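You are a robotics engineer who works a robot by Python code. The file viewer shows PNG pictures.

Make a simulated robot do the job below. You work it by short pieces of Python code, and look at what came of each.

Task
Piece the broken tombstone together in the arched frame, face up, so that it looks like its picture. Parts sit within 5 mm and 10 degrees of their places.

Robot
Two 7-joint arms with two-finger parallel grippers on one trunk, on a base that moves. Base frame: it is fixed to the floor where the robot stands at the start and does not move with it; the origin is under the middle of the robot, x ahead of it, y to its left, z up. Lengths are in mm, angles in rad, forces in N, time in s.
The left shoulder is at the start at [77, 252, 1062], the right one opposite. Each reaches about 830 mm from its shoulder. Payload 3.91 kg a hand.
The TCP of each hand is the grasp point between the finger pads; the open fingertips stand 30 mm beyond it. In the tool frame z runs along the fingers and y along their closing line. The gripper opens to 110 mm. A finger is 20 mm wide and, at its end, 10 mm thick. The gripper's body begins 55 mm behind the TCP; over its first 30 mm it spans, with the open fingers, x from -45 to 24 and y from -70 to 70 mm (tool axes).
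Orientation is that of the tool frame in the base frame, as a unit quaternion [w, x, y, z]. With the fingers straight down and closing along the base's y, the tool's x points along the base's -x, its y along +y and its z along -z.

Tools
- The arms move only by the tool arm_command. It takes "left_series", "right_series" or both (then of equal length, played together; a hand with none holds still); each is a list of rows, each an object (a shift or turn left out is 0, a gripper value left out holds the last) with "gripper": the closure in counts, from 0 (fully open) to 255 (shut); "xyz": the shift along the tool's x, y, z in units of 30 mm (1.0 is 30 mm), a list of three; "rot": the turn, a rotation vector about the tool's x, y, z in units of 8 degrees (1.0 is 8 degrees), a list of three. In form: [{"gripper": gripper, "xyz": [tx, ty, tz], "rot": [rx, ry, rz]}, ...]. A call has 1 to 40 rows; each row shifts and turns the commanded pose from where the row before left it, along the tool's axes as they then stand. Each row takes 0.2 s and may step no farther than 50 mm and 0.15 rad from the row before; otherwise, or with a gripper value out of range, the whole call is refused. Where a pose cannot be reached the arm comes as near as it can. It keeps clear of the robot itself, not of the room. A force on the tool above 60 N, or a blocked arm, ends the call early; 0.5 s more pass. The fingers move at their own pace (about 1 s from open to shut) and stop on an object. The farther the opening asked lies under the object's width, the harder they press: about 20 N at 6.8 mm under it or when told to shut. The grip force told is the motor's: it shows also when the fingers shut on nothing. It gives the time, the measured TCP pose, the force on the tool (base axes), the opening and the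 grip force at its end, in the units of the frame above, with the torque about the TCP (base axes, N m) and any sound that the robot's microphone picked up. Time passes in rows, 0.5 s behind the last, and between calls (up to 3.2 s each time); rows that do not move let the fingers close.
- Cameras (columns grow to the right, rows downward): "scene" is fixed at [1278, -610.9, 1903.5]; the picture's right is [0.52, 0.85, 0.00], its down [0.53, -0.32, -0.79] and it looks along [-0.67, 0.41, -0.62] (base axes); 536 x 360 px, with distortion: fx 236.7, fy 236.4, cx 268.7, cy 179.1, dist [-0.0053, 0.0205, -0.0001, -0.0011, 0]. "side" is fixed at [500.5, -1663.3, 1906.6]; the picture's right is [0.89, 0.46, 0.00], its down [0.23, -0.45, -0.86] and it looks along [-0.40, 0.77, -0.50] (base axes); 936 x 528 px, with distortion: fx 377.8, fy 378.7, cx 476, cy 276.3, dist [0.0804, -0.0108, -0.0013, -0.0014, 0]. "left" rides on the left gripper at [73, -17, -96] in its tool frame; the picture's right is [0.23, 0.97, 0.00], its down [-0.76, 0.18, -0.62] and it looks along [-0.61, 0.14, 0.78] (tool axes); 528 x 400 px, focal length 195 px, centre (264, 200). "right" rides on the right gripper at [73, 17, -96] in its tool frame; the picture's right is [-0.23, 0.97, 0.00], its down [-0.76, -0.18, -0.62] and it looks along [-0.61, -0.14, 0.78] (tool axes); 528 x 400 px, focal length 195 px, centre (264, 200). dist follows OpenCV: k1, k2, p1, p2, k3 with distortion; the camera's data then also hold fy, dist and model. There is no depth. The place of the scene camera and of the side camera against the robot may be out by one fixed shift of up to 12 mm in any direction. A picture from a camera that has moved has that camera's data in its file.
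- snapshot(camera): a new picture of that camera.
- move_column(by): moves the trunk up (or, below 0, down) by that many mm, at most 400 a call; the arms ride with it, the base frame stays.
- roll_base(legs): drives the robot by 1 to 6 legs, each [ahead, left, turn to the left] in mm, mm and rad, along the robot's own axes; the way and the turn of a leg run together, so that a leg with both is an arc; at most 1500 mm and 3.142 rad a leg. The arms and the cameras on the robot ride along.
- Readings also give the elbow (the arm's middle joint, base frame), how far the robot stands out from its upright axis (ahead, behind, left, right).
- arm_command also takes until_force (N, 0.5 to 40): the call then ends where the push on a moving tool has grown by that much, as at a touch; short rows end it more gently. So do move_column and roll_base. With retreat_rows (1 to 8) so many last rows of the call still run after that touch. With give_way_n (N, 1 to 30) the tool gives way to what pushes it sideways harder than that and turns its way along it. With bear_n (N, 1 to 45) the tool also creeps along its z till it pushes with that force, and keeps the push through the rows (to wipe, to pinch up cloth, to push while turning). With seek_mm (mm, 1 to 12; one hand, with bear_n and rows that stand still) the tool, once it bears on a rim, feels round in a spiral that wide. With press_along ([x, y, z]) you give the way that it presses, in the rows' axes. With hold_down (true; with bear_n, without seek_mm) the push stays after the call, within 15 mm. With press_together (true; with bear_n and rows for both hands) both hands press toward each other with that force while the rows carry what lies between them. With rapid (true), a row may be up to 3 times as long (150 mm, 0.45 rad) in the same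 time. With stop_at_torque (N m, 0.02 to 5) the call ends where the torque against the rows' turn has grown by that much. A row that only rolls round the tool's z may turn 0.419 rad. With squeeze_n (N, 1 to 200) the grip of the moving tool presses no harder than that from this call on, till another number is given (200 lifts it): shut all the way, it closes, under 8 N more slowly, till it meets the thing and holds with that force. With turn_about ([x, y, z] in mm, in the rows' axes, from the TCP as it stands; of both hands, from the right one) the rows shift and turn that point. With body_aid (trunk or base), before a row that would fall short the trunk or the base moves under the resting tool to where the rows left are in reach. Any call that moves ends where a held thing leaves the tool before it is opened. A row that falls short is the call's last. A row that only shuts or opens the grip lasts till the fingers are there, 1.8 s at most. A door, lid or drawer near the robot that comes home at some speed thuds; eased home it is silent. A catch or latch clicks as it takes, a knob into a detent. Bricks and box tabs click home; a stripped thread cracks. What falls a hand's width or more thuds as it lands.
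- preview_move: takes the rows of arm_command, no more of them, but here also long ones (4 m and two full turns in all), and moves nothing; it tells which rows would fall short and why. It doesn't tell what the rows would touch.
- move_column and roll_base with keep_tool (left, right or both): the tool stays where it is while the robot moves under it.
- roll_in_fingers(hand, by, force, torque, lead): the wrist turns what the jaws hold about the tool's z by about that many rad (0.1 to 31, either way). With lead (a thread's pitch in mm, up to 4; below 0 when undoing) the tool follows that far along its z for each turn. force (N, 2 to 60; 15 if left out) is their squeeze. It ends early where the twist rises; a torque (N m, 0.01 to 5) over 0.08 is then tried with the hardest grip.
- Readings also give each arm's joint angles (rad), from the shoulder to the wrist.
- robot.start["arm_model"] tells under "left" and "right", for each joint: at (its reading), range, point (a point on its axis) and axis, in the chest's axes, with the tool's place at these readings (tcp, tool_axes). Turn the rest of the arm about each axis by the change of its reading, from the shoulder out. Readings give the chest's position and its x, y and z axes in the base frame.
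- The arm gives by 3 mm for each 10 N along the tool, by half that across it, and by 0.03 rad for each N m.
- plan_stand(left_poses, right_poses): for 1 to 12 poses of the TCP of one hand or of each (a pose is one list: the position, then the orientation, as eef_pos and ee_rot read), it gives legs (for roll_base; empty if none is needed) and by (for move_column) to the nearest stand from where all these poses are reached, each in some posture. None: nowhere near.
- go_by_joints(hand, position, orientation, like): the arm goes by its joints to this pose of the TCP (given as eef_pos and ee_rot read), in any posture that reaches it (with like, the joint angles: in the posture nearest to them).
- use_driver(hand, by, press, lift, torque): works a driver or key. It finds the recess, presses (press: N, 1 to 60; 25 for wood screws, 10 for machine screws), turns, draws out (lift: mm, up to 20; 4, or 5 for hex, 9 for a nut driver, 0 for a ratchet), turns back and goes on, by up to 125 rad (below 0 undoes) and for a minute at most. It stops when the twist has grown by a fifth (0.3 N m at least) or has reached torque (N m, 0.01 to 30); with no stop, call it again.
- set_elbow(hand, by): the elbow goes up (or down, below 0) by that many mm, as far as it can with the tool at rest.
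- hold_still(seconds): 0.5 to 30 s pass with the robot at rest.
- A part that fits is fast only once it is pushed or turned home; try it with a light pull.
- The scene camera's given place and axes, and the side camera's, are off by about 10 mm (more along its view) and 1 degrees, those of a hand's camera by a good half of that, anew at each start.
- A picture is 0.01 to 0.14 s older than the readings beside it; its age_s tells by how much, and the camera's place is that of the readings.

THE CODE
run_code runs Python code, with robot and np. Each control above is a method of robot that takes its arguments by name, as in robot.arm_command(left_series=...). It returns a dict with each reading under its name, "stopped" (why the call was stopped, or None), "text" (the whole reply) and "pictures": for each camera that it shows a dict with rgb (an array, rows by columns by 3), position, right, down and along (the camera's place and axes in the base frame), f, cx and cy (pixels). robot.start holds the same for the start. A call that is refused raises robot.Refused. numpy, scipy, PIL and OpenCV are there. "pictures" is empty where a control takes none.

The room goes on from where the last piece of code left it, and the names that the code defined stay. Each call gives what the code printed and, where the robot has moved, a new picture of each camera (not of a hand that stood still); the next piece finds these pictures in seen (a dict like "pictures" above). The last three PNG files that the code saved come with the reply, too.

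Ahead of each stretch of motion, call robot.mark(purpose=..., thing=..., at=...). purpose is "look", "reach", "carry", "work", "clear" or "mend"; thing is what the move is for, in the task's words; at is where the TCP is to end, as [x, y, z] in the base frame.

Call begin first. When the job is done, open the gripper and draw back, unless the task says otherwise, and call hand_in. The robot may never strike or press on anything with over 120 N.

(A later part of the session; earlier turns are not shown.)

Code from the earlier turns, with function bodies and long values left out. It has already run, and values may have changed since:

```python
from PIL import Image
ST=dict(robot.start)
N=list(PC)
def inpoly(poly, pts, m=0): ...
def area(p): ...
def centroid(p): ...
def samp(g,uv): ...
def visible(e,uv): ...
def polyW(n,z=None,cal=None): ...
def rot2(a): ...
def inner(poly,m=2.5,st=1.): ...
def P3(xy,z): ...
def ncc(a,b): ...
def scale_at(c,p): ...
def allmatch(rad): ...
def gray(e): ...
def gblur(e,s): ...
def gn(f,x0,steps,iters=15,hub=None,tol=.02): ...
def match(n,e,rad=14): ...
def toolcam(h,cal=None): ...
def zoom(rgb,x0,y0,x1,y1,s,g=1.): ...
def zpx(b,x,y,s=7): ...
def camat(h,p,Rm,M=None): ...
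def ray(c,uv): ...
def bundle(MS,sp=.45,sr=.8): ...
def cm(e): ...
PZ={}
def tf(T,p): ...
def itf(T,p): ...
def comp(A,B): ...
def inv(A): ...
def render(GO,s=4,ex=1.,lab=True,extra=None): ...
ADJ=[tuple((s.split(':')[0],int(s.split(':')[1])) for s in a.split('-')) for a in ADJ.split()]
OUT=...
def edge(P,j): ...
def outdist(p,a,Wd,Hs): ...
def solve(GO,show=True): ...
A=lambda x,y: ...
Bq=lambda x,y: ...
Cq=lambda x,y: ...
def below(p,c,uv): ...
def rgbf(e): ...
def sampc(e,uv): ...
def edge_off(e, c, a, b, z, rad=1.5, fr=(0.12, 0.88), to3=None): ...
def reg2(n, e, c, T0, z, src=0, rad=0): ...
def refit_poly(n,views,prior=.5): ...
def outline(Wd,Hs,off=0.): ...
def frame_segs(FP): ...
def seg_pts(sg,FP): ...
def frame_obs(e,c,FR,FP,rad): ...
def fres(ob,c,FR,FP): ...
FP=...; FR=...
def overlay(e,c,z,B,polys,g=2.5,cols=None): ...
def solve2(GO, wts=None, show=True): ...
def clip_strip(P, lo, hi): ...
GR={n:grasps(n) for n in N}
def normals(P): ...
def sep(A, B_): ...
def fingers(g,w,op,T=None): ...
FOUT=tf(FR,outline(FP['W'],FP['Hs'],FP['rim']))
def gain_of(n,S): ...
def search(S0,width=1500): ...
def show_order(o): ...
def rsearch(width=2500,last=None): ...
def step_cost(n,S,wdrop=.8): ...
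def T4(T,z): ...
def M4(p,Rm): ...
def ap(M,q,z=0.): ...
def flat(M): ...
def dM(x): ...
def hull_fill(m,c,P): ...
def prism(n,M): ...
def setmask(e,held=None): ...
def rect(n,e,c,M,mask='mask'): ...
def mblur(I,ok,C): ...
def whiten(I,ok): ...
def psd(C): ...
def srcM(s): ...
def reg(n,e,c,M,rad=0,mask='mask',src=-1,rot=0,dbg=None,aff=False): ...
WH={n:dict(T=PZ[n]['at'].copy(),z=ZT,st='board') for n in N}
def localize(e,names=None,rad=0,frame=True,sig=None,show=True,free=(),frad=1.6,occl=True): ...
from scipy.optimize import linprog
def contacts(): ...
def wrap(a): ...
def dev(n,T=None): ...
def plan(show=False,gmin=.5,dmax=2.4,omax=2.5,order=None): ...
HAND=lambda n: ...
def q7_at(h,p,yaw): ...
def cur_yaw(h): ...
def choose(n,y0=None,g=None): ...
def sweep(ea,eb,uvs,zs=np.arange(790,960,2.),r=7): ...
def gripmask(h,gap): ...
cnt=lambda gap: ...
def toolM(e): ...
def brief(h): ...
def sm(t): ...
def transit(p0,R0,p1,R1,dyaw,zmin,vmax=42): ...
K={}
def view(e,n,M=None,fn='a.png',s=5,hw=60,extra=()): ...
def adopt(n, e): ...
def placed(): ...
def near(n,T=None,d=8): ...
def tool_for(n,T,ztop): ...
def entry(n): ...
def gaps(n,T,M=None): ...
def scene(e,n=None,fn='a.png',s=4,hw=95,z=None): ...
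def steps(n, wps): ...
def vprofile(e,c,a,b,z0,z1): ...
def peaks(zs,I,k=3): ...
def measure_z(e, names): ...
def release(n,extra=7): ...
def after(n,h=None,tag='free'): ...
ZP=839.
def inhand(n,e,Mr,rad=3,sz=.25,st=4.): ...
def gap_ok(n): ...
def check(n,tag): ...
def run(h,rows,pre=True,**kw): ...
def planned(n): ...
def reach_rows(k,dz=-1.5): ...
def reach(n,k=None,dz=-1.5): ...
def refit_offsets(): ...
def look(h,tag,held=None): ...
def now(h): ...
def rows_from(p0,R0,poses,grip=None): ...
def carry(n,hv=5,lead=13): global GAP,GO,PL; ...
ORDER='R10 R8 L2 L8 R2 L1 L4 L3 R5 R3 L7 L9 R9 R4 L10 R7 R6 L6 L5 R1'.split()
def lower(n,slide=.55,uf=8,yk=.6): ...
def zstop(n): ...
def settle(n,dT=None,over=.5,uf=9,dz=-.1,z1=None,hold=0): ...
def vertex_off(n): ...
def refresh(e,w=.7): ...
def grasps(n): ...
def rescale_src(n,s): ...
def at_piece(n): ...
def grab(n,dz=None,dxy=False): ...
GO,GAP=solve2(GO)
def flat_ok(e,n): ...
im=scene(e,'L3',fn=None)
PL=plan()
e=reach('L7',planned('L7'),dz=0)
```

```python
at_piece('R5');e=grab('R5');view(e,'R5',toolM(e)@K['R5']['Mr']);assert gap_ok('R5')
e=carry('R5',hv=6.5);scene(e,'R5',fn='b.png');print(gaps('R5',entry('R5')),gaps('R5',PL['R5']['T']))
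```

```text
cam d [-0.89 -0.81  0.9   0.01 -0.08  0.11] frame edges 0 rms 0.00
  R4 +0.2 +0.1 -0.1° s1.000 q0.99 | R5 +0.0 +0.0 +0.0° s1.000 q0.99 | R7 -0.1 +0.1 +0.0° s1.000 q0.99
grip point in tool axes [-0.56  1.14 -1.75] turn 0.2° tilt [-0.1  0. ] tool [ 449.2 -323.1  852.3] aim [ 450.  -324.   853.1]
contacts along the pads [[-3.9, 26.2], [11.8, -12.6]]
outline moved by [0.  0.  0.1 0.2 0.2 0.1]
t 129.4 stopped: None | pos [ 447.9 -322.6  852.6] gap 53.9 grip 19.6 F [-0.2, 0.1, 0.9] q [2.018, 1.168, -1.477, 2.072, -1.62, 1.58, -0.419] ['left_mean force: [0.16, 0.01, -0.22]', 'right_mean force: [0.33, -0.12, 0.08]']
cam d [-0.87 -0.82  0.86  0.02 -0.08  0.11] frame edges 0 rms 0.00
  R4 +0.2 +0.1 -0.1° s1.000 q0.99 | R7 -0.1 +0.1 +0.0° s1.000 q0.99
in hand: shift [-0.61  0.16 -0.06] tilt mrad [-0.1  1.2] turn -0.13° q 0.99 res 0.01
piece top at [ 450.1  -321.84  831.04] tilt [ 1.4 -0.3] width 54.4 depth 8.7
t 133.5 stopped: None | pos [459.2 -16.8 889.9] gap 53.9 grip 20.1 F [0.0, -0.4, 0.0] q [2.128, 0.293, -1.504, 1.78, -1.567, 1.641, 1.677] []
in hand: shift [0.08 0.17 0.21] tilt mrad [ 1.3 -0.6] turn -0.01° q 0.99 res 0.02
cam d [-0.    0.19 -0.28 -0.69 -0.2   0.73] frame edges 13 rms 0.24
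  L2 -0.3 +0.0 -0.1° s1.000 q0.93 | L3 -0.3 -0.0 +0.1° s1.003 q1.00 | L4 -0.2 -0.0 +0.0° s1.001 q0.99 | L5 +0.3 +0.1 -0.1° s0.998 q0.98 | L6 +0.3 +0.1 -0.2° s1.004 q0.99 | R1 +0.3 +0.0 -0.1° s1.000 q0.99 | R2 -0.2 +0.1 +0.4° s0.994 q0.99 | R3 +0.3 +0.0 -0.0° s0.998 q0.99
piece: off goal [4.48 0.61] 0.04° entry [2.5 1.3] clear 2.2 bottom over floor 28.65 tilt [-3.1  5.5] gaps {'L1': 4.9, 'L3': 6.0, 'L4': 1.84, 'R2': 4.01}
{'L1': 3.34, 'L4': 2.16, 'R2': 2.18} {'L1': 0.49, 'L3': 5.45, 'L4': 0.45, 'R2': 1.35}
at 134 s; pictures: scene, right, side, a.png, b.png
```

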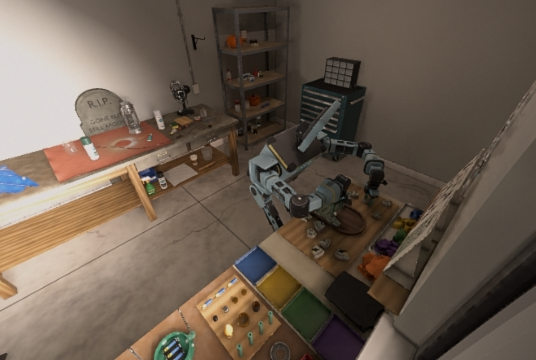

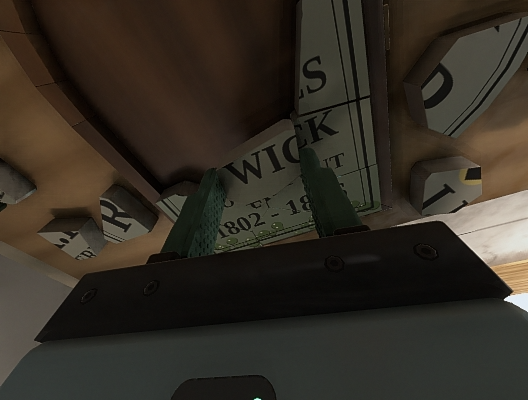

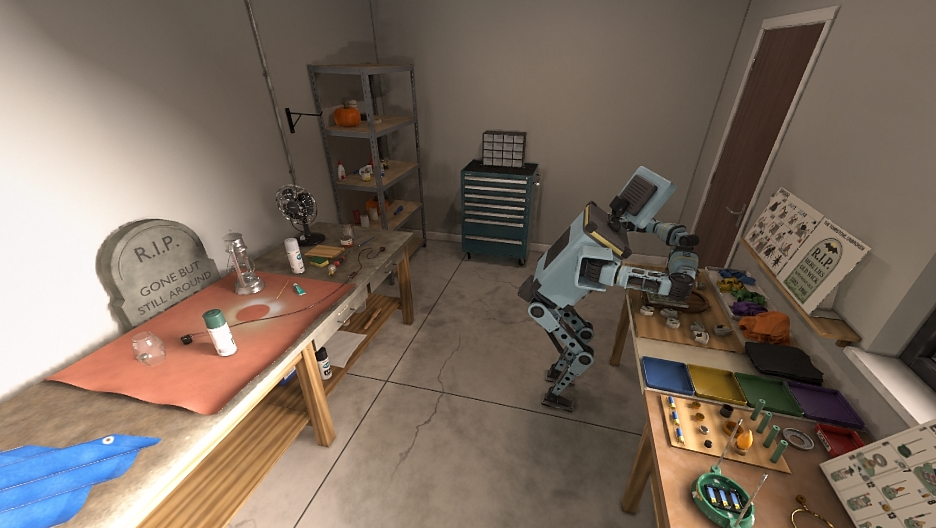

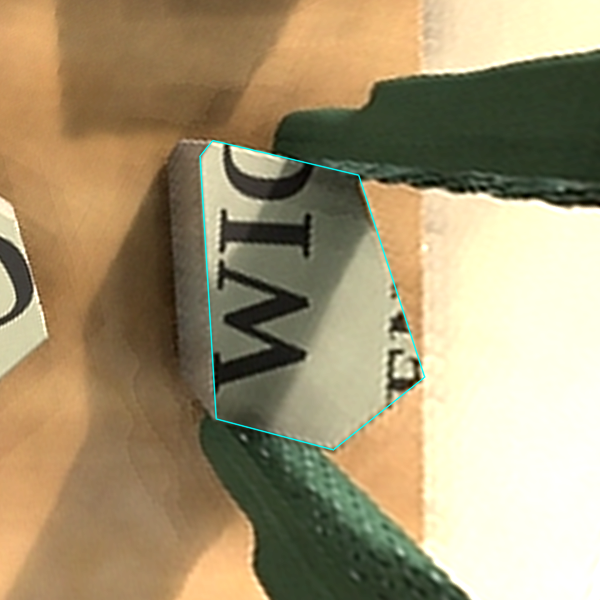

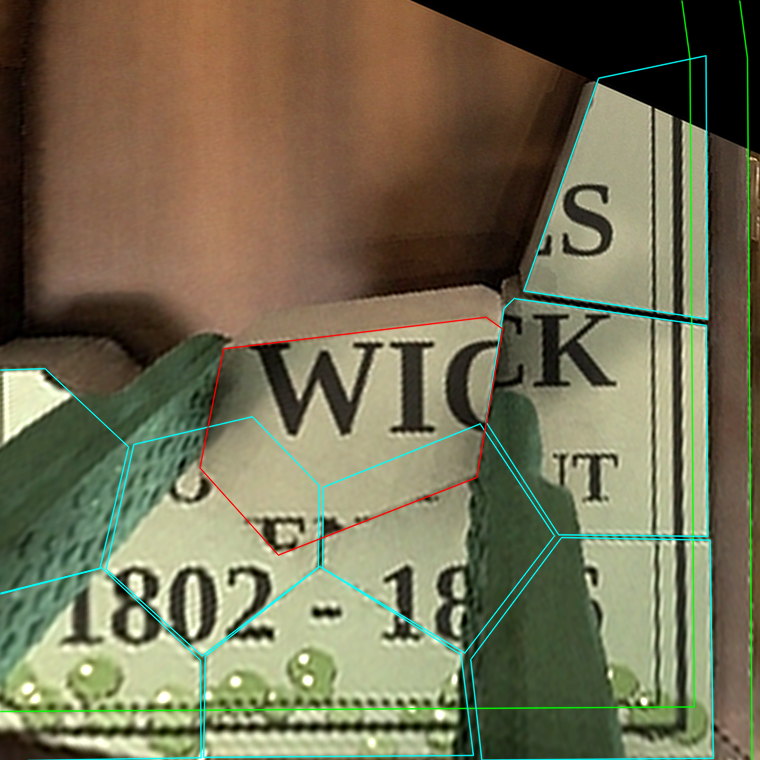

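```python
PL['R5']['off']=np.array([3.7,1.3])
e=lower('R5',slide=1.0);scene(e,'R5');
```

```text
t 135.1 stopped: None | pos [454.7 -17.1 873.8] gap 53.9 grip 20.3 F [0.4, 0.2, -0.3] q [2.098, 0.298, -1.52, 1.796, -1.592, 1.616, 1.686] []
aimed at [0. 0.] 12.1
in hand: shift [0.06 0.13 0.16] tilt mrad [1.  0.5] turn -0.01° q 0.99 res 0.02
cam d [ 0.29 -0.82 -0.87 -2.79  0.1   0.76] frame edges 10 rms 0.26
  L1 -0.2 -0.1 -0.0° s0.997 q0.99 | L2 -0.3 +0.1 -0.1° s0.995 q0.94 | L3 -0.3 -0.0 +0.1° s1.003 q1.00 | L4 -0.2 -0.0 +0.0° s1.000 q0.96 | L5 +0.3 +0.2 -0.1° s0.996 q0.98 | L6 +0.4 +0.1 -0.2° s1.005 q0.99 | R1 +0.3 +0.1 -0.2° s0.999 q0.99 | R2 -0.2 +0.0 +0.0° s0.998 q0.99 | R3 +0.3 +0.1 +0.0° s0.998 q0.99
piece: off goal [-0.17  1.02] 0.04° entry [3.7 1.3] clear 2.2 bottom over floor 11.96 tilt [ 3.6 -2. ] gaps {'L1': 0.72, 'L4': 1.44, 'R2': 0.49}
at 135 s; pictures: scene, right, side, a.png
```

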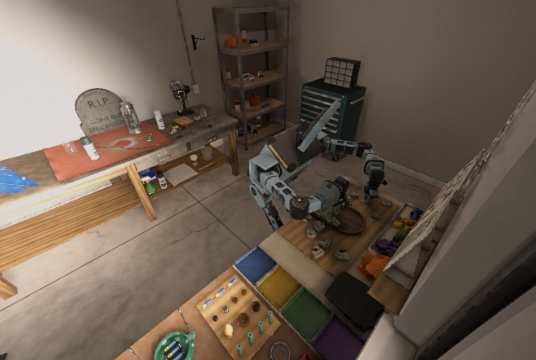

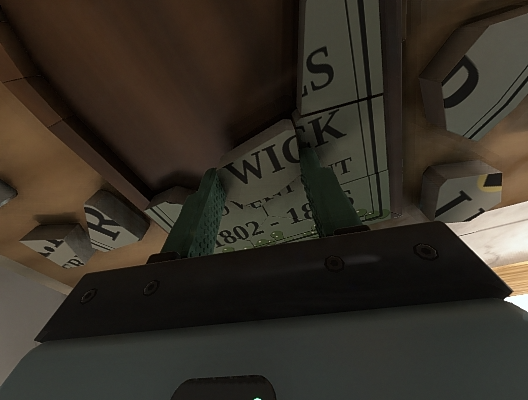

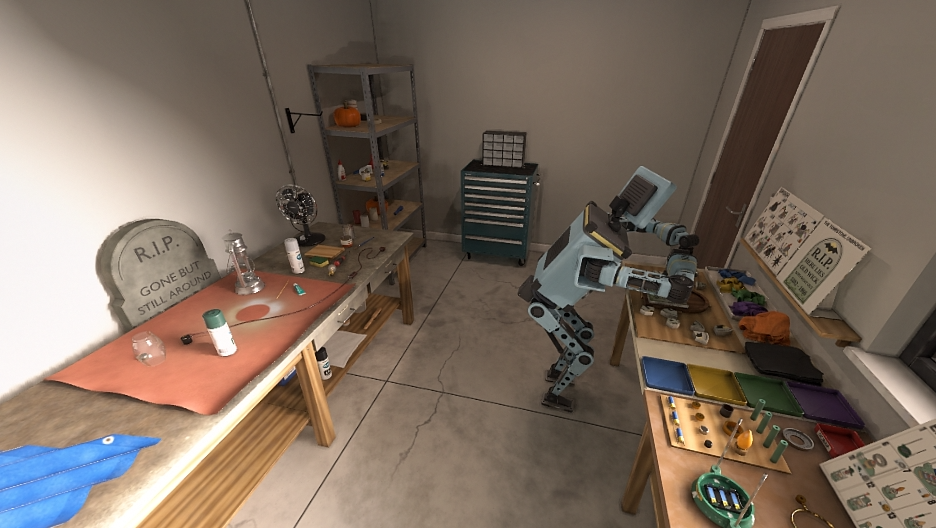

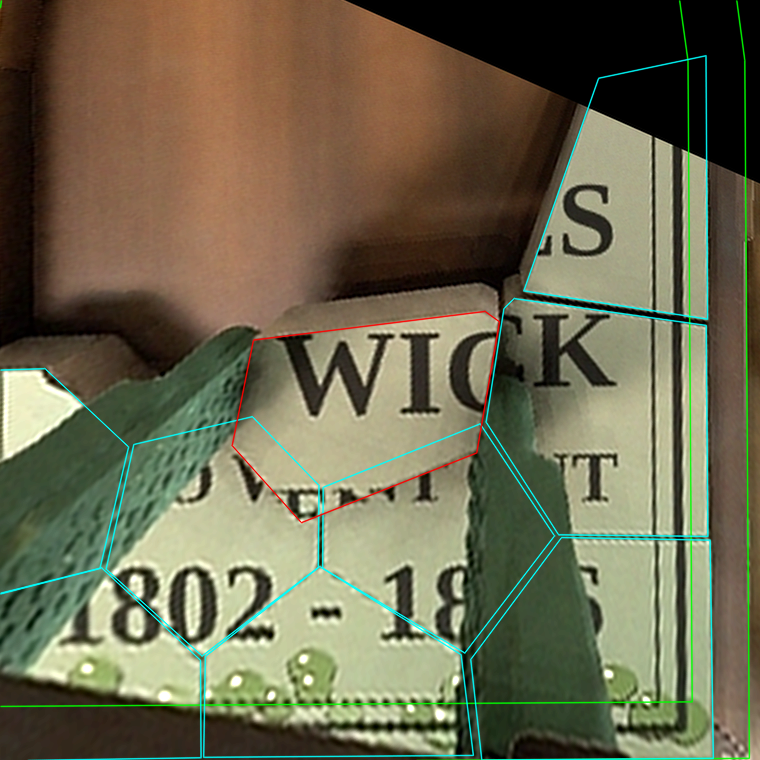

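```python
e=settle('R5',dT=[-.5,-1.1,0],over=.3,z1=-.9)
assert np.abs(K['R5']['T']-PL['R5']['T'])[:2].max()<1.5 and ST['stopped'] is None
e=release('R5');im=scene(e,'R5',fn=None);Image.fromarray(im).save('a.png');assert flat_ok(e,'R5');PL=plan()
k=choose('R3');print(k['yaw'],k['dl'],k['q7'],k['g']['j'],k['drop'])
G3=[g for g in GR['R3'] if g['j']==3]
for g in G3: print(g['s'],round(float(g['pen']),2),[round(float(sep(f,FOUT)),1) for f in fingers(g['g'],g['w'],5,WH['R3']['T'])])
```

```text
t 136.0 stopped: None | pos [454.1 -19.  872. ] gap 53.9 grip 20.6 F [-0.3, 0.6, -0.4] q [2.096, 0.304, -1.522, 1.799, -1.593, 1.616, 1.684] []
asked [-0.62 -1.37] 0.00° -0.9 torque [0.01, 0.03, 0.0]
in hand: shift [0.06 0.13 0.15] tilt mrad [0.5 0.7] turn -0.01° q 0.99 res 0.01
cam d [-0.28  1.12 -0.35 -0.96  0.32  0.79] frame edges 10 rms 0.21
  L1 -0.1 -0.1 -0.0° s0.998 q0.99 | L2 -0.2 +0.1 -0.3° s1.003 q0.96 | L3 -0.3 -0.0 +0.1° s1.003 q0.99 | L4 -0.2 -0.0 +0.0° s1.000 q0.97 | L5 +0.3 +0.1 -0.1° s0.998 q0.98 | L6 +0.4 +0.1 -0.0° s1.005 q0.99 | R1 +0.4 +0.1 -0.2° s0.999 q0.99 | R2 -0.2 -0.0 +0.1° s0.996 q0.99 | R3 +0.3 +0.1 -0.1° s0.999 q0.99
piece: off goal [ 0.24 -0.56] -0.00° entry [3.7 1.3] clear 2.2 bottom over floor 11.11 tilt [ 4.2 -2.2] gaps {'L1': 0.51, 'L3': 4.93, 'L4': -0.06, 'R2': 1.93}
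t 137.4 stopped: None | pos [452.9 -19.3 899.1] gap 60.6 grip 0.1 F [0.3, 0.4, 0.2] q [2.136, 0.304, -1.484, 1.799, -1.546, 1.655, 1.686] []
cam d [ 1.94  0.54 -0.64 -2.11 -0.33 -0.55] frame edges 13 rms 0.24
  L1 -0.3 -0.1 +0.1° s0.998 q0.99 | L2 -0.3 -0.1 +0.1° s1.002 q0.93 | L3 -0.3 +0.0 +0.1° s1.002 q1.00 | L4 -0.2 -0.0 +0.1° s1.000 q0.99 | L5 +0.1 +0.2 -0.0° s0.992 q0.98 | L6 +0.2 +0.1 -0.1° s1.005 q0.99 | R1 +0.3 +0.0 -0.1° s0.999 q0.99 | R2 -0.3 +0.0 +0.1° s0.999 q0.99 | R3 +0.3 +0.1 +0.0° s0.998 q0.99 | R5 -0.3 +0.3 +0.2° s1.000 q0.99 | R10 -0.3 -0.1 +0.1° s0.997 q0.94
R5 from its place [-0.52 -0.68] 0.22° gaps {'L1': 0.49, 'L3': 5.14, 'L4': 0.26, 'R2': 1.64} height {'L1': (838.4, array([1., 6.])), 'L4': (839.1, array([ 3., -5.])), 'R2': (838.5, array([-3.,  2.])), 'R5': (838.9, array([1., 6.]))}
-1.7070207607163015 0.9241452939741812 (np.float64(-0.11), np.float64(-1.26)) 5 True
-10.0 0.49 [-2.1, 58.0]
-9.0 0.34 [-1.5, 58.5]
-8.0 0.19 [-1.0, 59.0]
-7.0 0.04 [-0.5, 59.6]
-6.0 0.0 [0.0, 60.1]
-5.0 0.0 [0.6, 60.6]
-4.0 0.0 [1.1, 61.1]
-3.0 0.0 [1.6, 61.6]
-2.0 0.0 [2.1, 62.2]
-1.0 0.11 [2.6, 62.7]
0.0 0.23 [3.2, 63.2]
1.0 0.35 [3.7, 63.7]
2.0 0.47 [4.2, 64.3]
at 137 s; pictures: scene, right, side, a.png
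```

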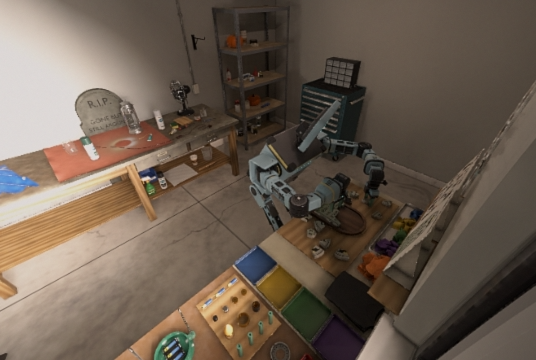

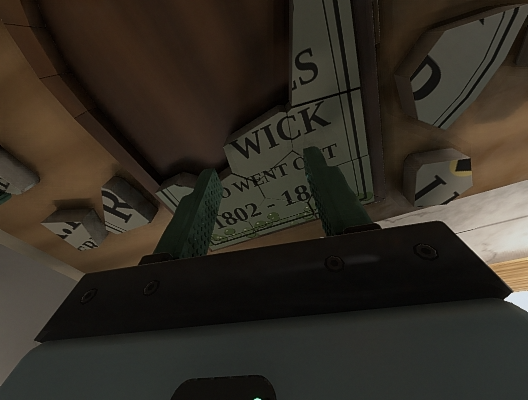

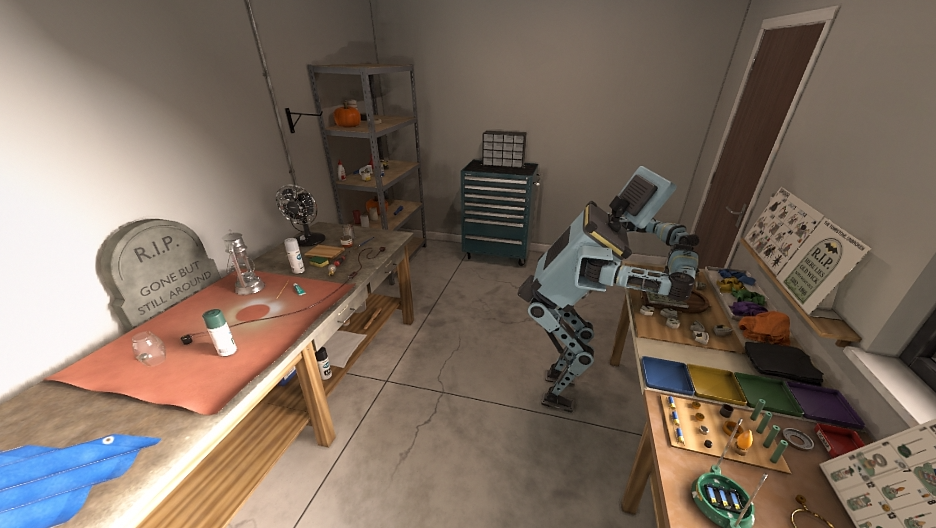

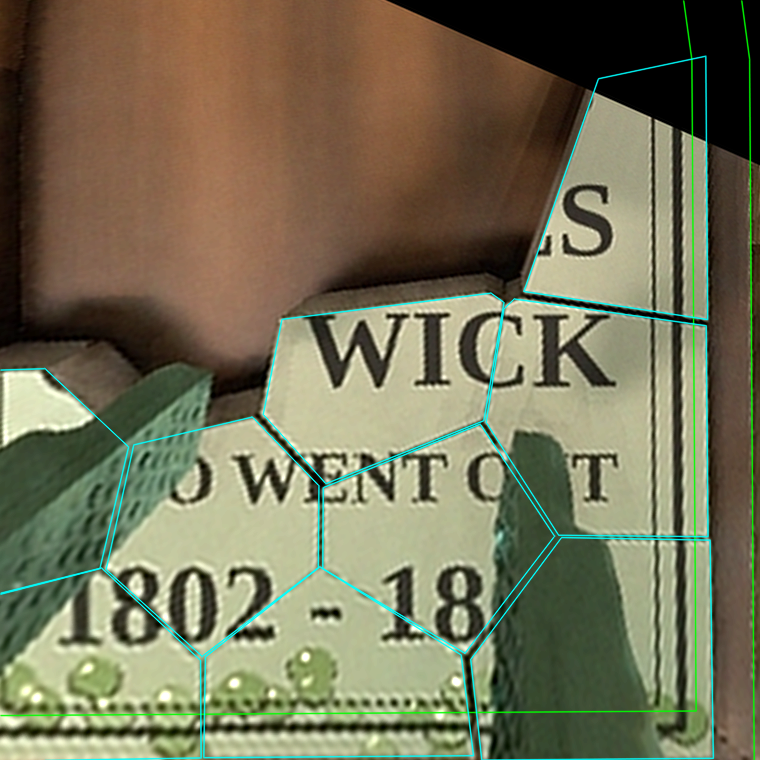

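```python
e=reach('R3',dz=-.8);view(e,'R3');
```

```text
R3 yaw -1.71 -> -0.78 A 5 -5.0 drop
t 141.4 stopped: None | pos [ 439.  -169.9  854.4] gap 82.5 grip 0.0 F [0.1, 0.1, 0.2] q [2.04, 0.768, -1.499, 2.098, -1.628, 1.602, -0.105] []
cam d [ 0.48 -0.63  1.34 -0.32 -0.16  0.17] frame edges 6 rms 0.15
  L8 -0.3 +0.2 -0.1° s1.002 q0.98 | R1 +0.1 +0.3 +0.0° s1.007 q1.00 | R3 +0.1 +0.2 -0.1° s0.998 q0.99 | R6 -0.1 +0.2 -0.3° s1.003 q0.99
grip point in tool axes [0.18 3.01 0.44] turn -0.3° tilt [-0.5  6.4] tool [ 440.1 -169.   854.5] aim [ 443.  -169.3  854.1]
contacts along the pads [[-24.9, 19.7], [1.6]]
at 141 s; pictures: scene, right, side, a.png
```

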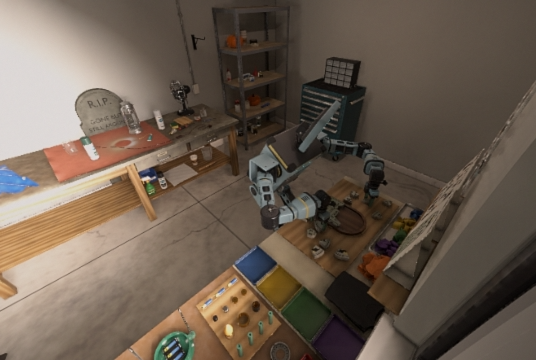

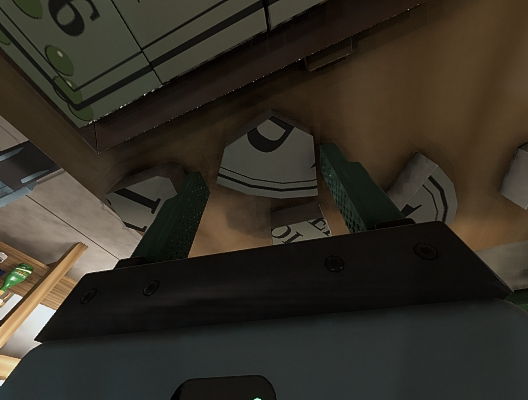

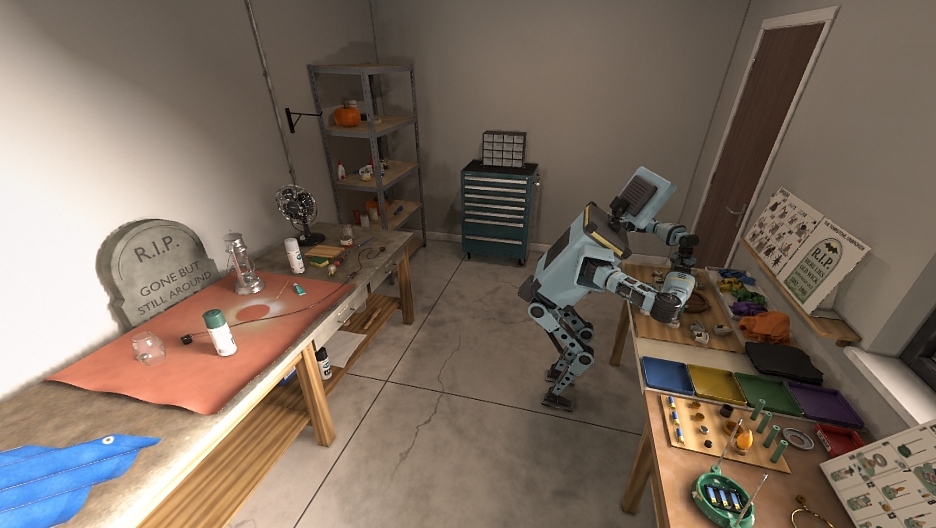

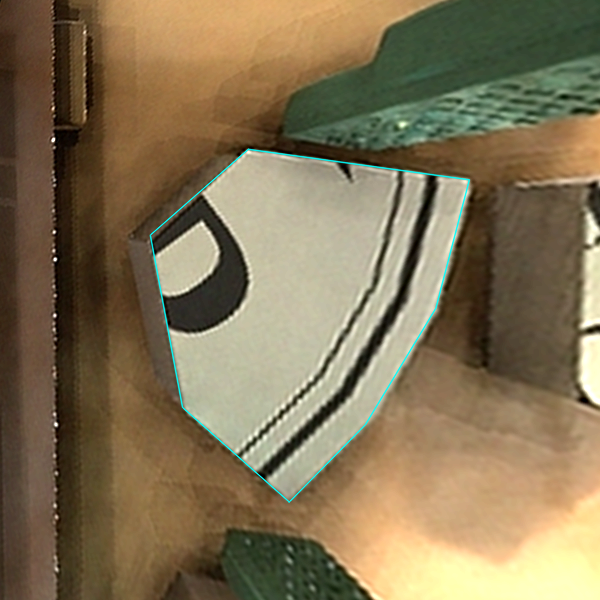

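```python
inhand.__defaults__=(5,.25,4.)
e=grab('R3');view(e,'R3',toolM(e)@K['R3']['Mr']);assert gap_ok('R3')
e=carry('R3',hv=6);scene(e,'R3',fn='b.png',z=FP['z']);print(gaps('R3',entry('R3')),gaps('R3',PL['R3']['T']))
```

```text
outline moved by [0.9 0.4 0.2 1.7 0.5 0.6 0.1]
t 142.5 stopped: None | pos [ 439.1 -169.9  854.3] gap 67.8 grip 20.2 F [-0.1, 0.1, 1.0] q [2.039, 0.768, -1.499, 2.098, -1.63, 1.602, -0.105] ['left_mean force: [0.04, 0.1, -0.08]', 'right_mean force: [0.0, -0.01, 0.05]']
cam d [ 0.48 -0.73  1.11 -0.18 -0.03  0.07] frame edges 0 rms 0.00
  L8 -0.1 -0.0 -0.1° s1.000 q0.98 | R1 +0.2 +0.2 -0.2° s1.004 q1.00 | R6 -0.2 +0.0 -0.2° s1.006 q0.98
in hand: shift [-2.84  0.67  0.25] tilt mrad [1.3 1.4] turn -0.76° q 1.00 res 0.02
piece top at [ 446.96 -164.51  830.96] tilt [ 1.  -1.6] width 68.8 depth 6.8
t 145.7 stopped: None | pos [565.8 -73.7 893.1] gap 67.8 grip 19.5 F [-0.5, -0.1, -0.4] q [2.121, 0.333, -1.48, 1.433, -1.597, 1.66, -1.265] []
in hand: shift [-0.07 -0.01 -0.09] tilt mrad [0.8 2.6] turn -0.17° q 1.00 res 0.02
cam d [ 0.93  0.62  0.37  1.07 -0.42 -0.24] frame edges 12 rms 0.28
  L3 +0.0 -0.3 -0.1° s1.004 q1.00 | L4 +0.1 -0.1 -0.1° s1.001 q0.99 | R4 +0.1 -0.3 -0.4° s0.999 q0.98
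piece: off goal [2.46 3.44] -0.35° entry [0.9 2.9] clear 2.2 bottom over floor 28.72 tilt [-0.4  9.6] gaps {'L3': 3.64, 'wallR': 3.8, 'arch': 0.07}
{'L3': 2.18, 'wallR': 3.15, 'arch': 1.13} {'L3': 0.66, 'wallR': 0.22, 'arch': 0.1}
at 146 s; pictures: scene, right, side, a.png, b.png
```

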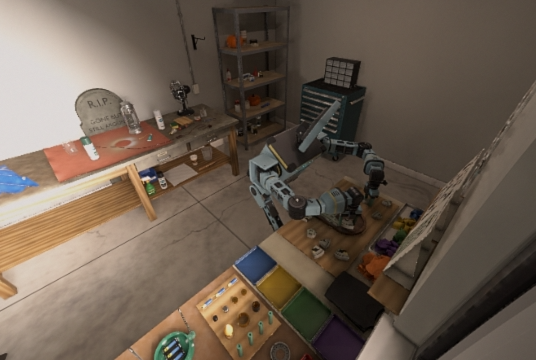

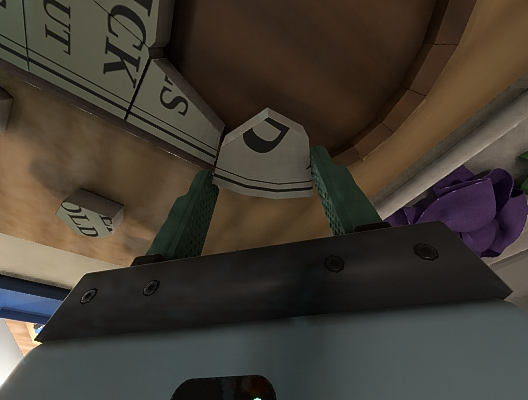

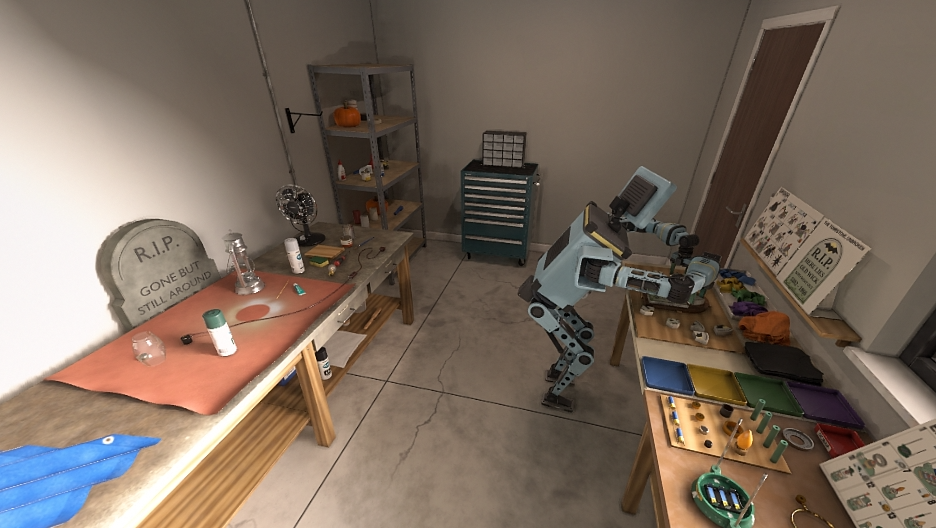

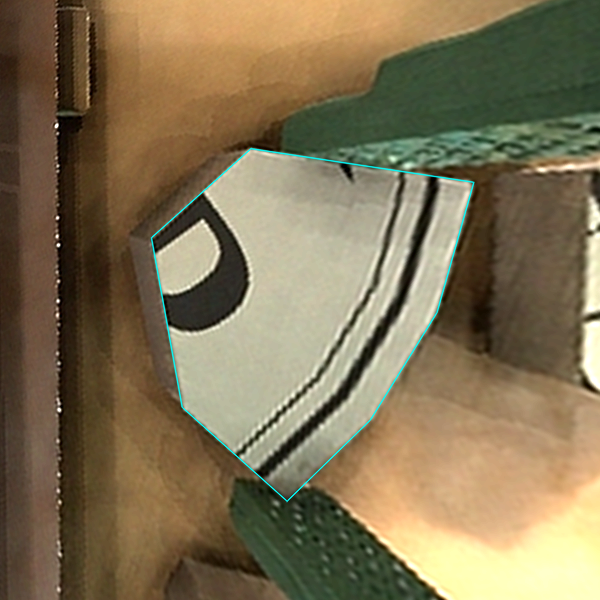

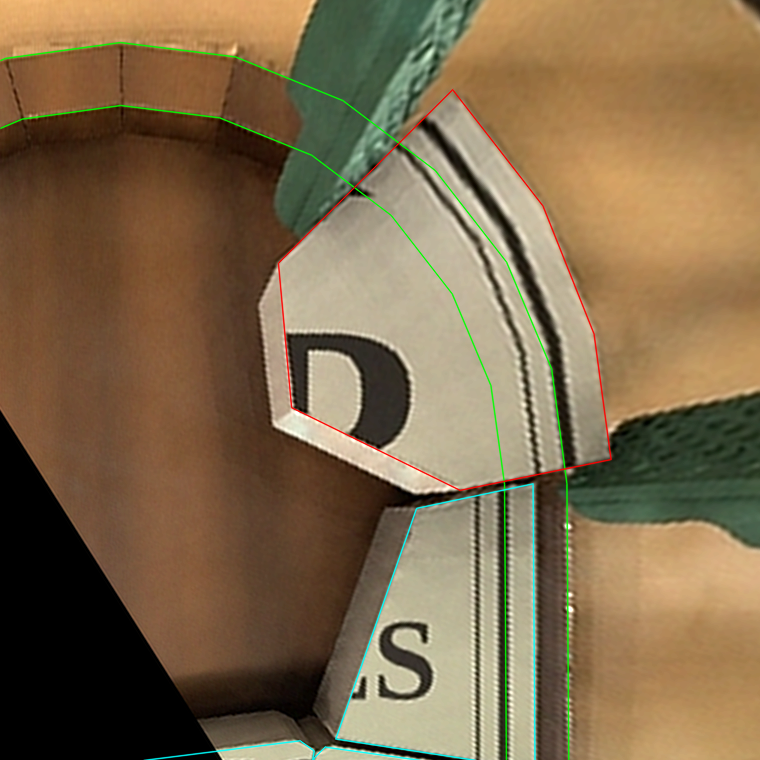

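```python
PL['R3']['T']=PL['R3']['T']+[-.2,.4,0];PL['R3']['off']=np.array([1.2,3.8])
print(gaps('R3',entry('R3')),gaps('R3',PL['R3']['T']))
e=lower('R3',slide=.7);scene(e,'R3',z=FP['z']);
```

```text
{'L3': 2.5, 'wallR': 4.41, 'arch': 1.84} {'L3': 0.54, 'wallR': 0.62, 'arch': 0.5}
t 147.4 stopped: None | pos [564.9 -76.2 871.5] gap 67.8 grip 19.6 F [0.3, -0.2, -0.8] q [2.087, 0.349, -1.489, 1.45, -1.62, 1.623, -1.274] []
aimed at [0.36 1.14] 9.9
in hand: shift [-0.07  0.02 -0.04] tilt mrad [1.  2.1] turn -0.18° q 1.00 res 0.01
cam d [ 0.81 -0.84  0.36  0.59 -0.76 -0.53] frame edges 11 rms 0.31
  L3 +0.0 -0.1 -0.0° s1.005 q0.99 | L4 -0.0 -0.0 +0.0° s1.004 q0.99 | R4 +0.2 -0.3 -0.1° s1.002 q0.98
piece: off goal [0.99 1.46] 0.20° entry [1.2 3.8] clear 2.2 bottom over floor 9.48 tilt [ 2.  -4.2] gaps {'L3': 1.81, 'wallR': 1.99, 'arch': 0.68}
at 147 s; pictures: scene, right, side, a.png
```

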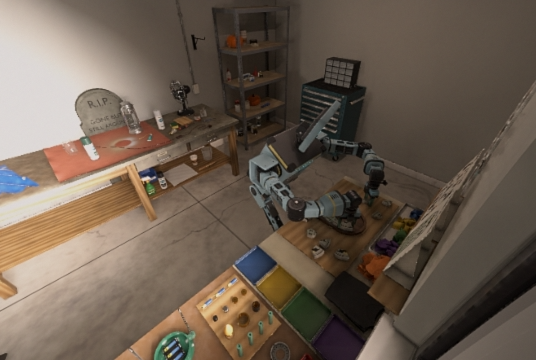

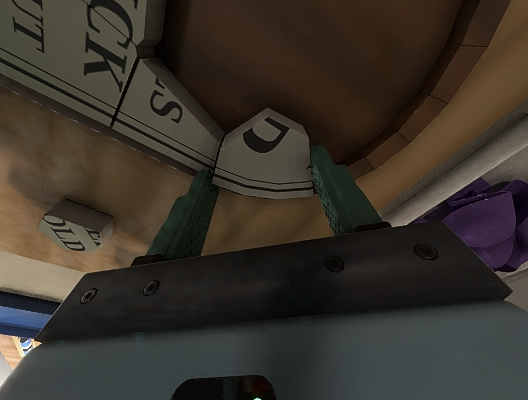

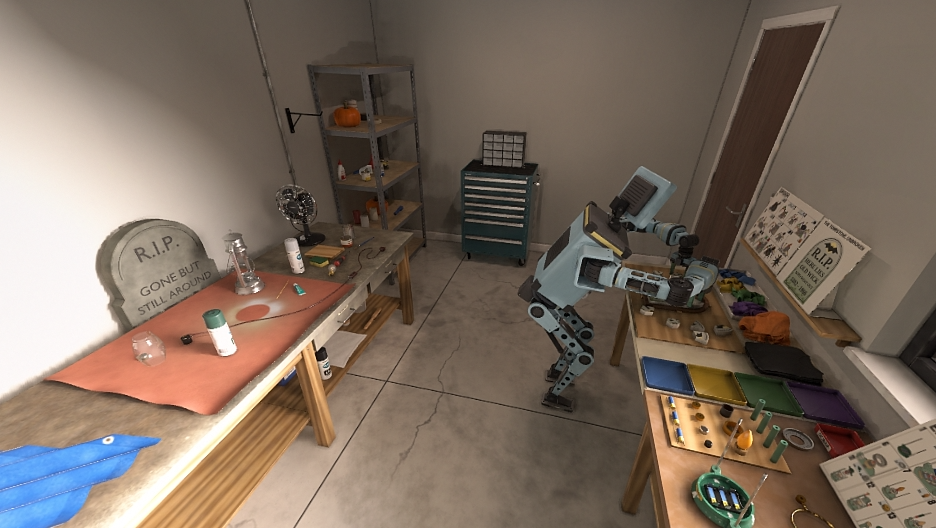

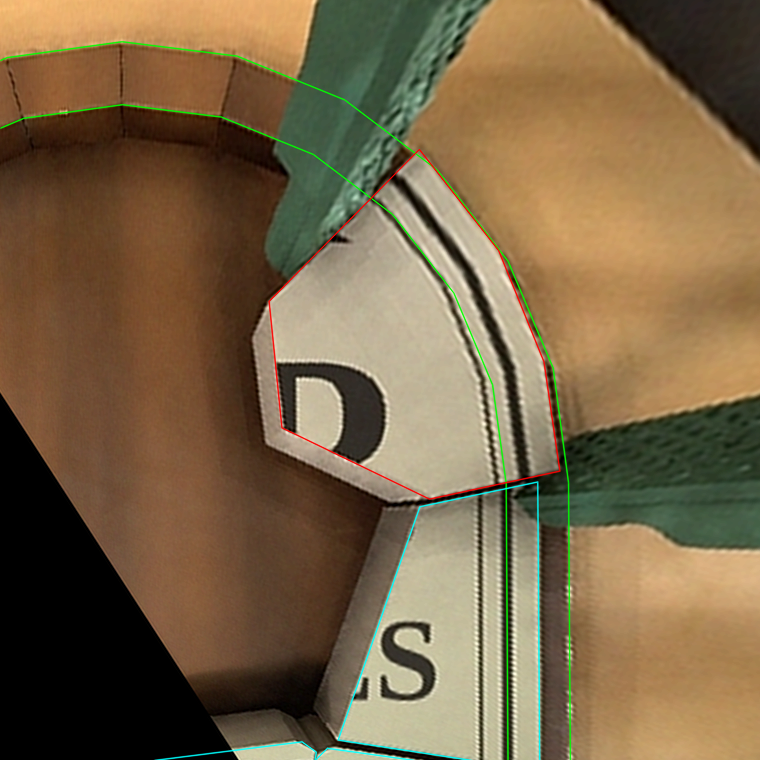

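```python
e=settle('R3',dT=[-1.0,-1.6,0],over=.3,z1=0)
assert np.abs(K['R3']['T']-PL['R3']['T'])[:2].max()<1.3 and ST['stopped'] is None and K['R3']['z']-ZP<11
e=release('R3');im=scene(e,'R3');assert flat_ok(e,'R3');PL=plan(True)
```

```text
t 148.2 stopped: None | pos [563.7 -77.3 874. ] gap 67.8 grip 20.0 F [-0.6, 0.0, -1.5] q [2.087, 0.354, -1.489, 1.461, -1.618, 1.625, -1.271] []
asked [-1.16 -1.85] 0.00° 0 torque [-0.04, 0.0, 0.03]
in hand: shift [-0.07  0.02 -0.04] tilt mrad [1.1 2.3] turn -0.18° q 1.00 res 0.01
cam d [ 0.43 -0.53 -0.18  1.87 -0.87 -0.14] frame edges 11 rms 0.32
  L3 +0.1 -0.1 -0.1° s1.004 q0.99 | L4 +0.0 +0.0 -0.0° s1.003 q0.99 | R4 +0.0 -0.5 -0.2° s1.003 q0.98
piece: off goal [-0.47  0.35] 0.18° entry [1.2 3.8] clear 2.2 bottom over floor 9.85 tilt [ 1.1 -2.5] gaps {'L3': 0.15, 'wallR': 0.89, 'arch': 0.94}
t 149.6 stopped: None | pos [561.5 -78.2 901.1] gap 74.5 grip 0.1 F [0.2, 0.6, -0.1] q [2.128, 0.36, -1.463, 1.464, -1.587, 1.667, -1.269] []
cam d [ 0.77  0.93  0.7   0.81 -0.74 -1.16] frame edges 16 rms 0.23
  L3 +0.1 -0.3 -0.1° s1.004 q1.00 | L4 +0.1 -0.2 -0.0° s1.002 q0.99 | R3 +0.3 -0.3 +0.3° s1.001 q1.00 | R4 +0.1 -0.2 -0.2° s1.000 q0.98
R3 from its place [-0.67  0.2 ] 0.27° gaps {'L3': 0.38, 'wallR': 0.47, 'arch': 0.45} height {'L3': (839.6, array([ 2., -3.])), 'R3': (839.4, array([ 5., -0.]))}
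L7 shift [-0.6 -0.8] -0.0° entry [-0.9  2.1] clear 2.20
L9 shift [-0.9 -1.6] 0.2° entry [1.4 2.9] clear 2.20
R9 shift [-0.7 -0.4] 0.0° entry [-0.7  3.1] clear 2.20
R4 shift [-0.6 -1.1] 0.0° entry [1.3 1.8] clear 2.14
L10 shift [-1.4  0. ] 0.0° entry [ 4.5 -1.8] clear 2.08
R7 shift [-0.2  0.5] 0.0° entry [-2.6  0.2] clear 2.20
R6 shift [-1.4 -1.2] 0.0° entry [-2.6  0. ] clear 2.20
L6 shift [-1.8  0.2] 0.1° entry [ 0.  -4.1] clear 2.20
L5 shift [-0.7  0. ] 0.0° entry [ 3.  -2.6] clear 2.20
R1 shift [-0.4  0.5] 0.1° entry [0. 0.] clear 1.06
squeeze 0.0
at 150 s; pictures: scene, right, side, a.png
```

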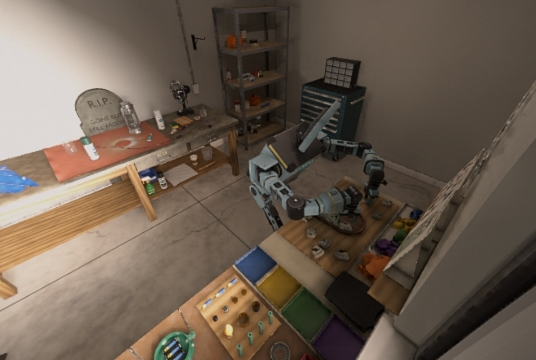

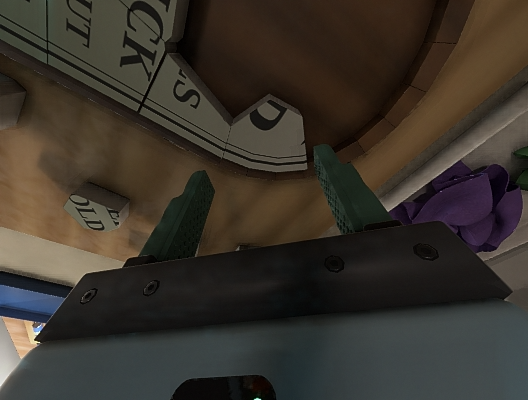

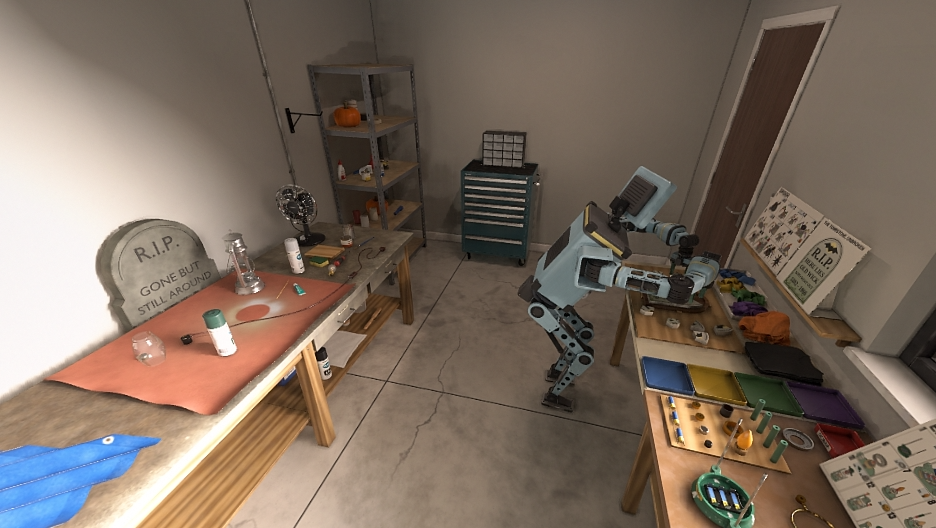

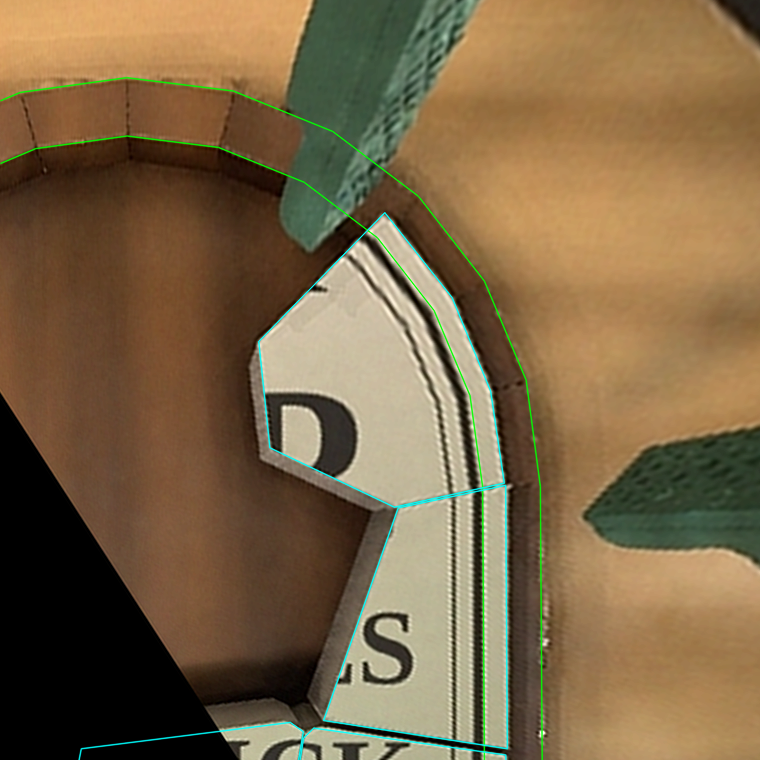

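```python
def plan(show=False,gmin=.4,dmax=2.4,omax=4.5,order=None,wl=3.):
    U=[n for n in (order or ORDER) if WH[n]['st']!='placed'];C=contacts();ix={n:i*12 for i,n in enumerate(U)};nv=12*len(U)+len(C)
    A=[];b=[];cost=np.zeros(nv);bd=[]
    for n in U:
        i=ix[n];w=wl if n==U[-1] else 1;cost[i:i+4]=.12;cost[i+4:i+6]=.35;cost[i+6:i+10]=.12;cost[i+10]=-4*w;cost[i+11]=-1*w
        bd+=[(0,dmax)]*4+[(0,.4)]*2+[(0,omax)]*4+[(-3,1.3),(0,.9)]
    bd+=[(0,None)]*len(C);cost[12*len(U):]=12
    rank=lambda n:-1 if n is None or n not in ix else ix[n]
    for k,(a,bb,p,nr,g0) in enumerate(C):
        row=np.zeros(nv);g=g0
        for n,sg in((a,-1),(bb,1)):
            if n is None: continue
            r=p-GO[n][:2];j=np.array([nr[0],nr[1],(-r[1]*nr[0]+r[0]*nr[1])/25])*sg
            if n in ix: row[ix[n]:ix[n]+6]=np.repeat(j,2)*[1,-1,1,-1,1,-1]
            else: g+=j@(dev(n)*[1,1,25])
        if max(rank(a),rank(bb))<0: continue
        r1=-row.copy();r1[12*len(U)+k]=-1;A.append(r1);b.append(g-(gmin if bb else gmin*.7))
        n,sg=(a,-1) if rank(a)>rank(bb) else (bb,1)
        r2=-row.copy();r2[ix[n]+6:ix[n]+10]=-sg*np.repeat(nr,2)*[1,-1,1,-1];r2[ix[n]+10:ix[n]+12]=1;A.append(r2);b.append(g)
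    o=linprog(cost,A_ub=np.array(A),b_ub=b,bounds=bd,method='highs');x=o.x;out={}
    for n in U:
        v=x[ix[n]:ix[n]+12];d=(v[0:6:2]-v[1:6:2])*[1,1,1/25];off=v[6:10:2]-v[7:10:2]
        out[n]=dict(T=comp(FR,GO[n]+d),d=d,off=rot2(FR[2])@off,c=v[10]+v[11])
        if show: print(n,'shift',d[:2].round(1),'%.1f°'%np.degrees(d[2]),'entry',off.round(1),'clear %.2f'%out[n]['c'])
    if show: print('squeeze',x[12*len(U):].max().round(2))
    return out
def contacts():
    P={n:tf(GO[n],PZ[n]['poly']) for n in N};C=[]
    for (a,i),(b,j) in ADJ:
        a0,a1=edge(P[a],i);b0,b1=edge(P[b],j);d=(a1-a0)+(b0-b1);d/=np.linalg.norm(d);nr=np.array([d[1],-d[0]])
        for p,q in((a0,b1),(a1,b0)): C.append((a,b,(p+q)/2,nr,GAP+.5*np.clip((q-p)@nr-GAP,-.4,.4)))
    for (a,i),an in OUT.items():
        for p in edge(P[a],i): C.append((a,None,p,np.array([np.cos(np.radians(an)),np.sin(np.radians(an))]),GAP/2+.5*np.clip(-outdist(p,an,FP['W'],FP['Hs'])-GAP/2,-.4,.4)))
    # the short cracks
    for a,j,b in(('L5',0,'L10'),('L7',1,'L4'),('R5',5,'L7')):
        a0,a1=edge(P[a],j);C.append((a,b,(a0+a1)/2,normals(P[a])[j],GAP+.3))
    C.append(('R9',None,P['R9'][5],np.array([np.cos(np.radians(7.5)),np.sin(np.radians(7.5))]),GAP/2))
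    return C
done=[n for n in ORDER if WH[n]['st']=='placed'];S0=frozenset(done);rest=[n for n in ORDER if n not in S0]
def orders(last,top=6):
    beam=[(0.,S0,[])]
    for k in range(len(rest)-1):
        nb={}
        for c,S,o in beam:
            for n in rest:
                if n in S or n==last or (k==0 and n not in('L7','R9','R4','R7','R6')): continue
                S2=S|{n};c2=c+MEMO.setdefault((n,S),None) if MEMO.get((n,S)) is not None else c+MEMO.__setitem__((n,S),step_cost(n,S)[0]) if False else None
                if MEMO.get((n,S)) is None: MEMO[n,S]=step_cost(n,S)[0]
                nb.setdefault(S2,[]).append((c+MEMO[n,S]+.15*(bool(o) and o[-1][0]!=n[0]),S2,o+[n]))
        beam=[t for v in nb.values() for t in sorted(v,key=lambda t:t[0])[:top]]
    return [(c,o+[last]) for c,S,o in sorted(beam,key=lambda t:t[0])[:top]]
MEMO={}
for last in('R1','L5','L9','L6','R4','L10'):
    for c,o in orders(last,2):
        p=plan(order=done+o);print(round(c,2),' '.join('%s(%.1f)'%(n,p[n]['c']) for n in o))
```

```text
10.42 L7(0.9) L9(2.2) R9(2.2) R4(2.2) R7(2.2) R6(2.2) L10(2.0) L6(2.2) L5(2.2) R1(1.2)
10.42 L7(0.9) L9(2.2) R4(2.2) R9(2.2) R7(2.2) R6(2.2) L10(2.0) L6(2.2) L5(2.2) R1(1.2)
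12.42 R9(2.2) R7(2.2) R4(2.2) R6(2.2) L10(1.7) L6(2.2) R1(0.9) L7(0.9) L9(1.7) L5(1.9)
12.42 R9(2.2) R4(2.2) R7(2.2) R6(2.2) L10(1.7) L6(2.2) R1(0.9) L7(0.9) L9(1.7) L5(1.9)
13.0 R9(2.2) R7(2.2) R4(2.2) R6(2.2) L10(1.8) L6(2.2) R1(0.9) L7(0.9) L5(1.8) L9(1.7)
13.0 R9(2.2) R4(2.2) R7(2.2) R6(2.2) L10(1.8) L6(2.2) R1(0.9) L7(0.9) L5(1.8) L9(1.7)
11.19 R9(2.2) R7(2.2) R1(2.2) L7(0.9) L9(2.2) R4(2.2) R6(2.2) L10(1.6) L5(1.9) L6(1.2)
11.19 R9(2.2) R7(2.2) R1(2.2) L7(0.9) L9(2.2) R4(2.2) R6(2.2) L5(1.9) L10(1.3) L6(1.2)
16.71 R9(2.2) R7(2.2) R6(2.2) R1(2.2) L10(2.2) L7(0.9) L9(2.2) L5(1.6) L6(0.9) R4(1.3)
16.71 R9(2.2) R7(2.2) R1(2.2) R6(2.2) L10(2.2) L7(0.9) L9(2.2) L5(1.6) L6(0.9) R4(1.3)
17.81 R9(2.2) R7(2.2) R1(2.2) L7(0.9) L9(2.2) R4(2.2) R6(2.2) L5(1.4) L6(1.3) L10(1.4)
17.81 R9(2.2) R7(2.2) R6(2.2) R1(2.2) L7(0.9) L9(2.2) R4(2.2) L5(1.4) L6(1.3) L10(1.4)
at 150 s; pictures: none, as the robot has not moved
```

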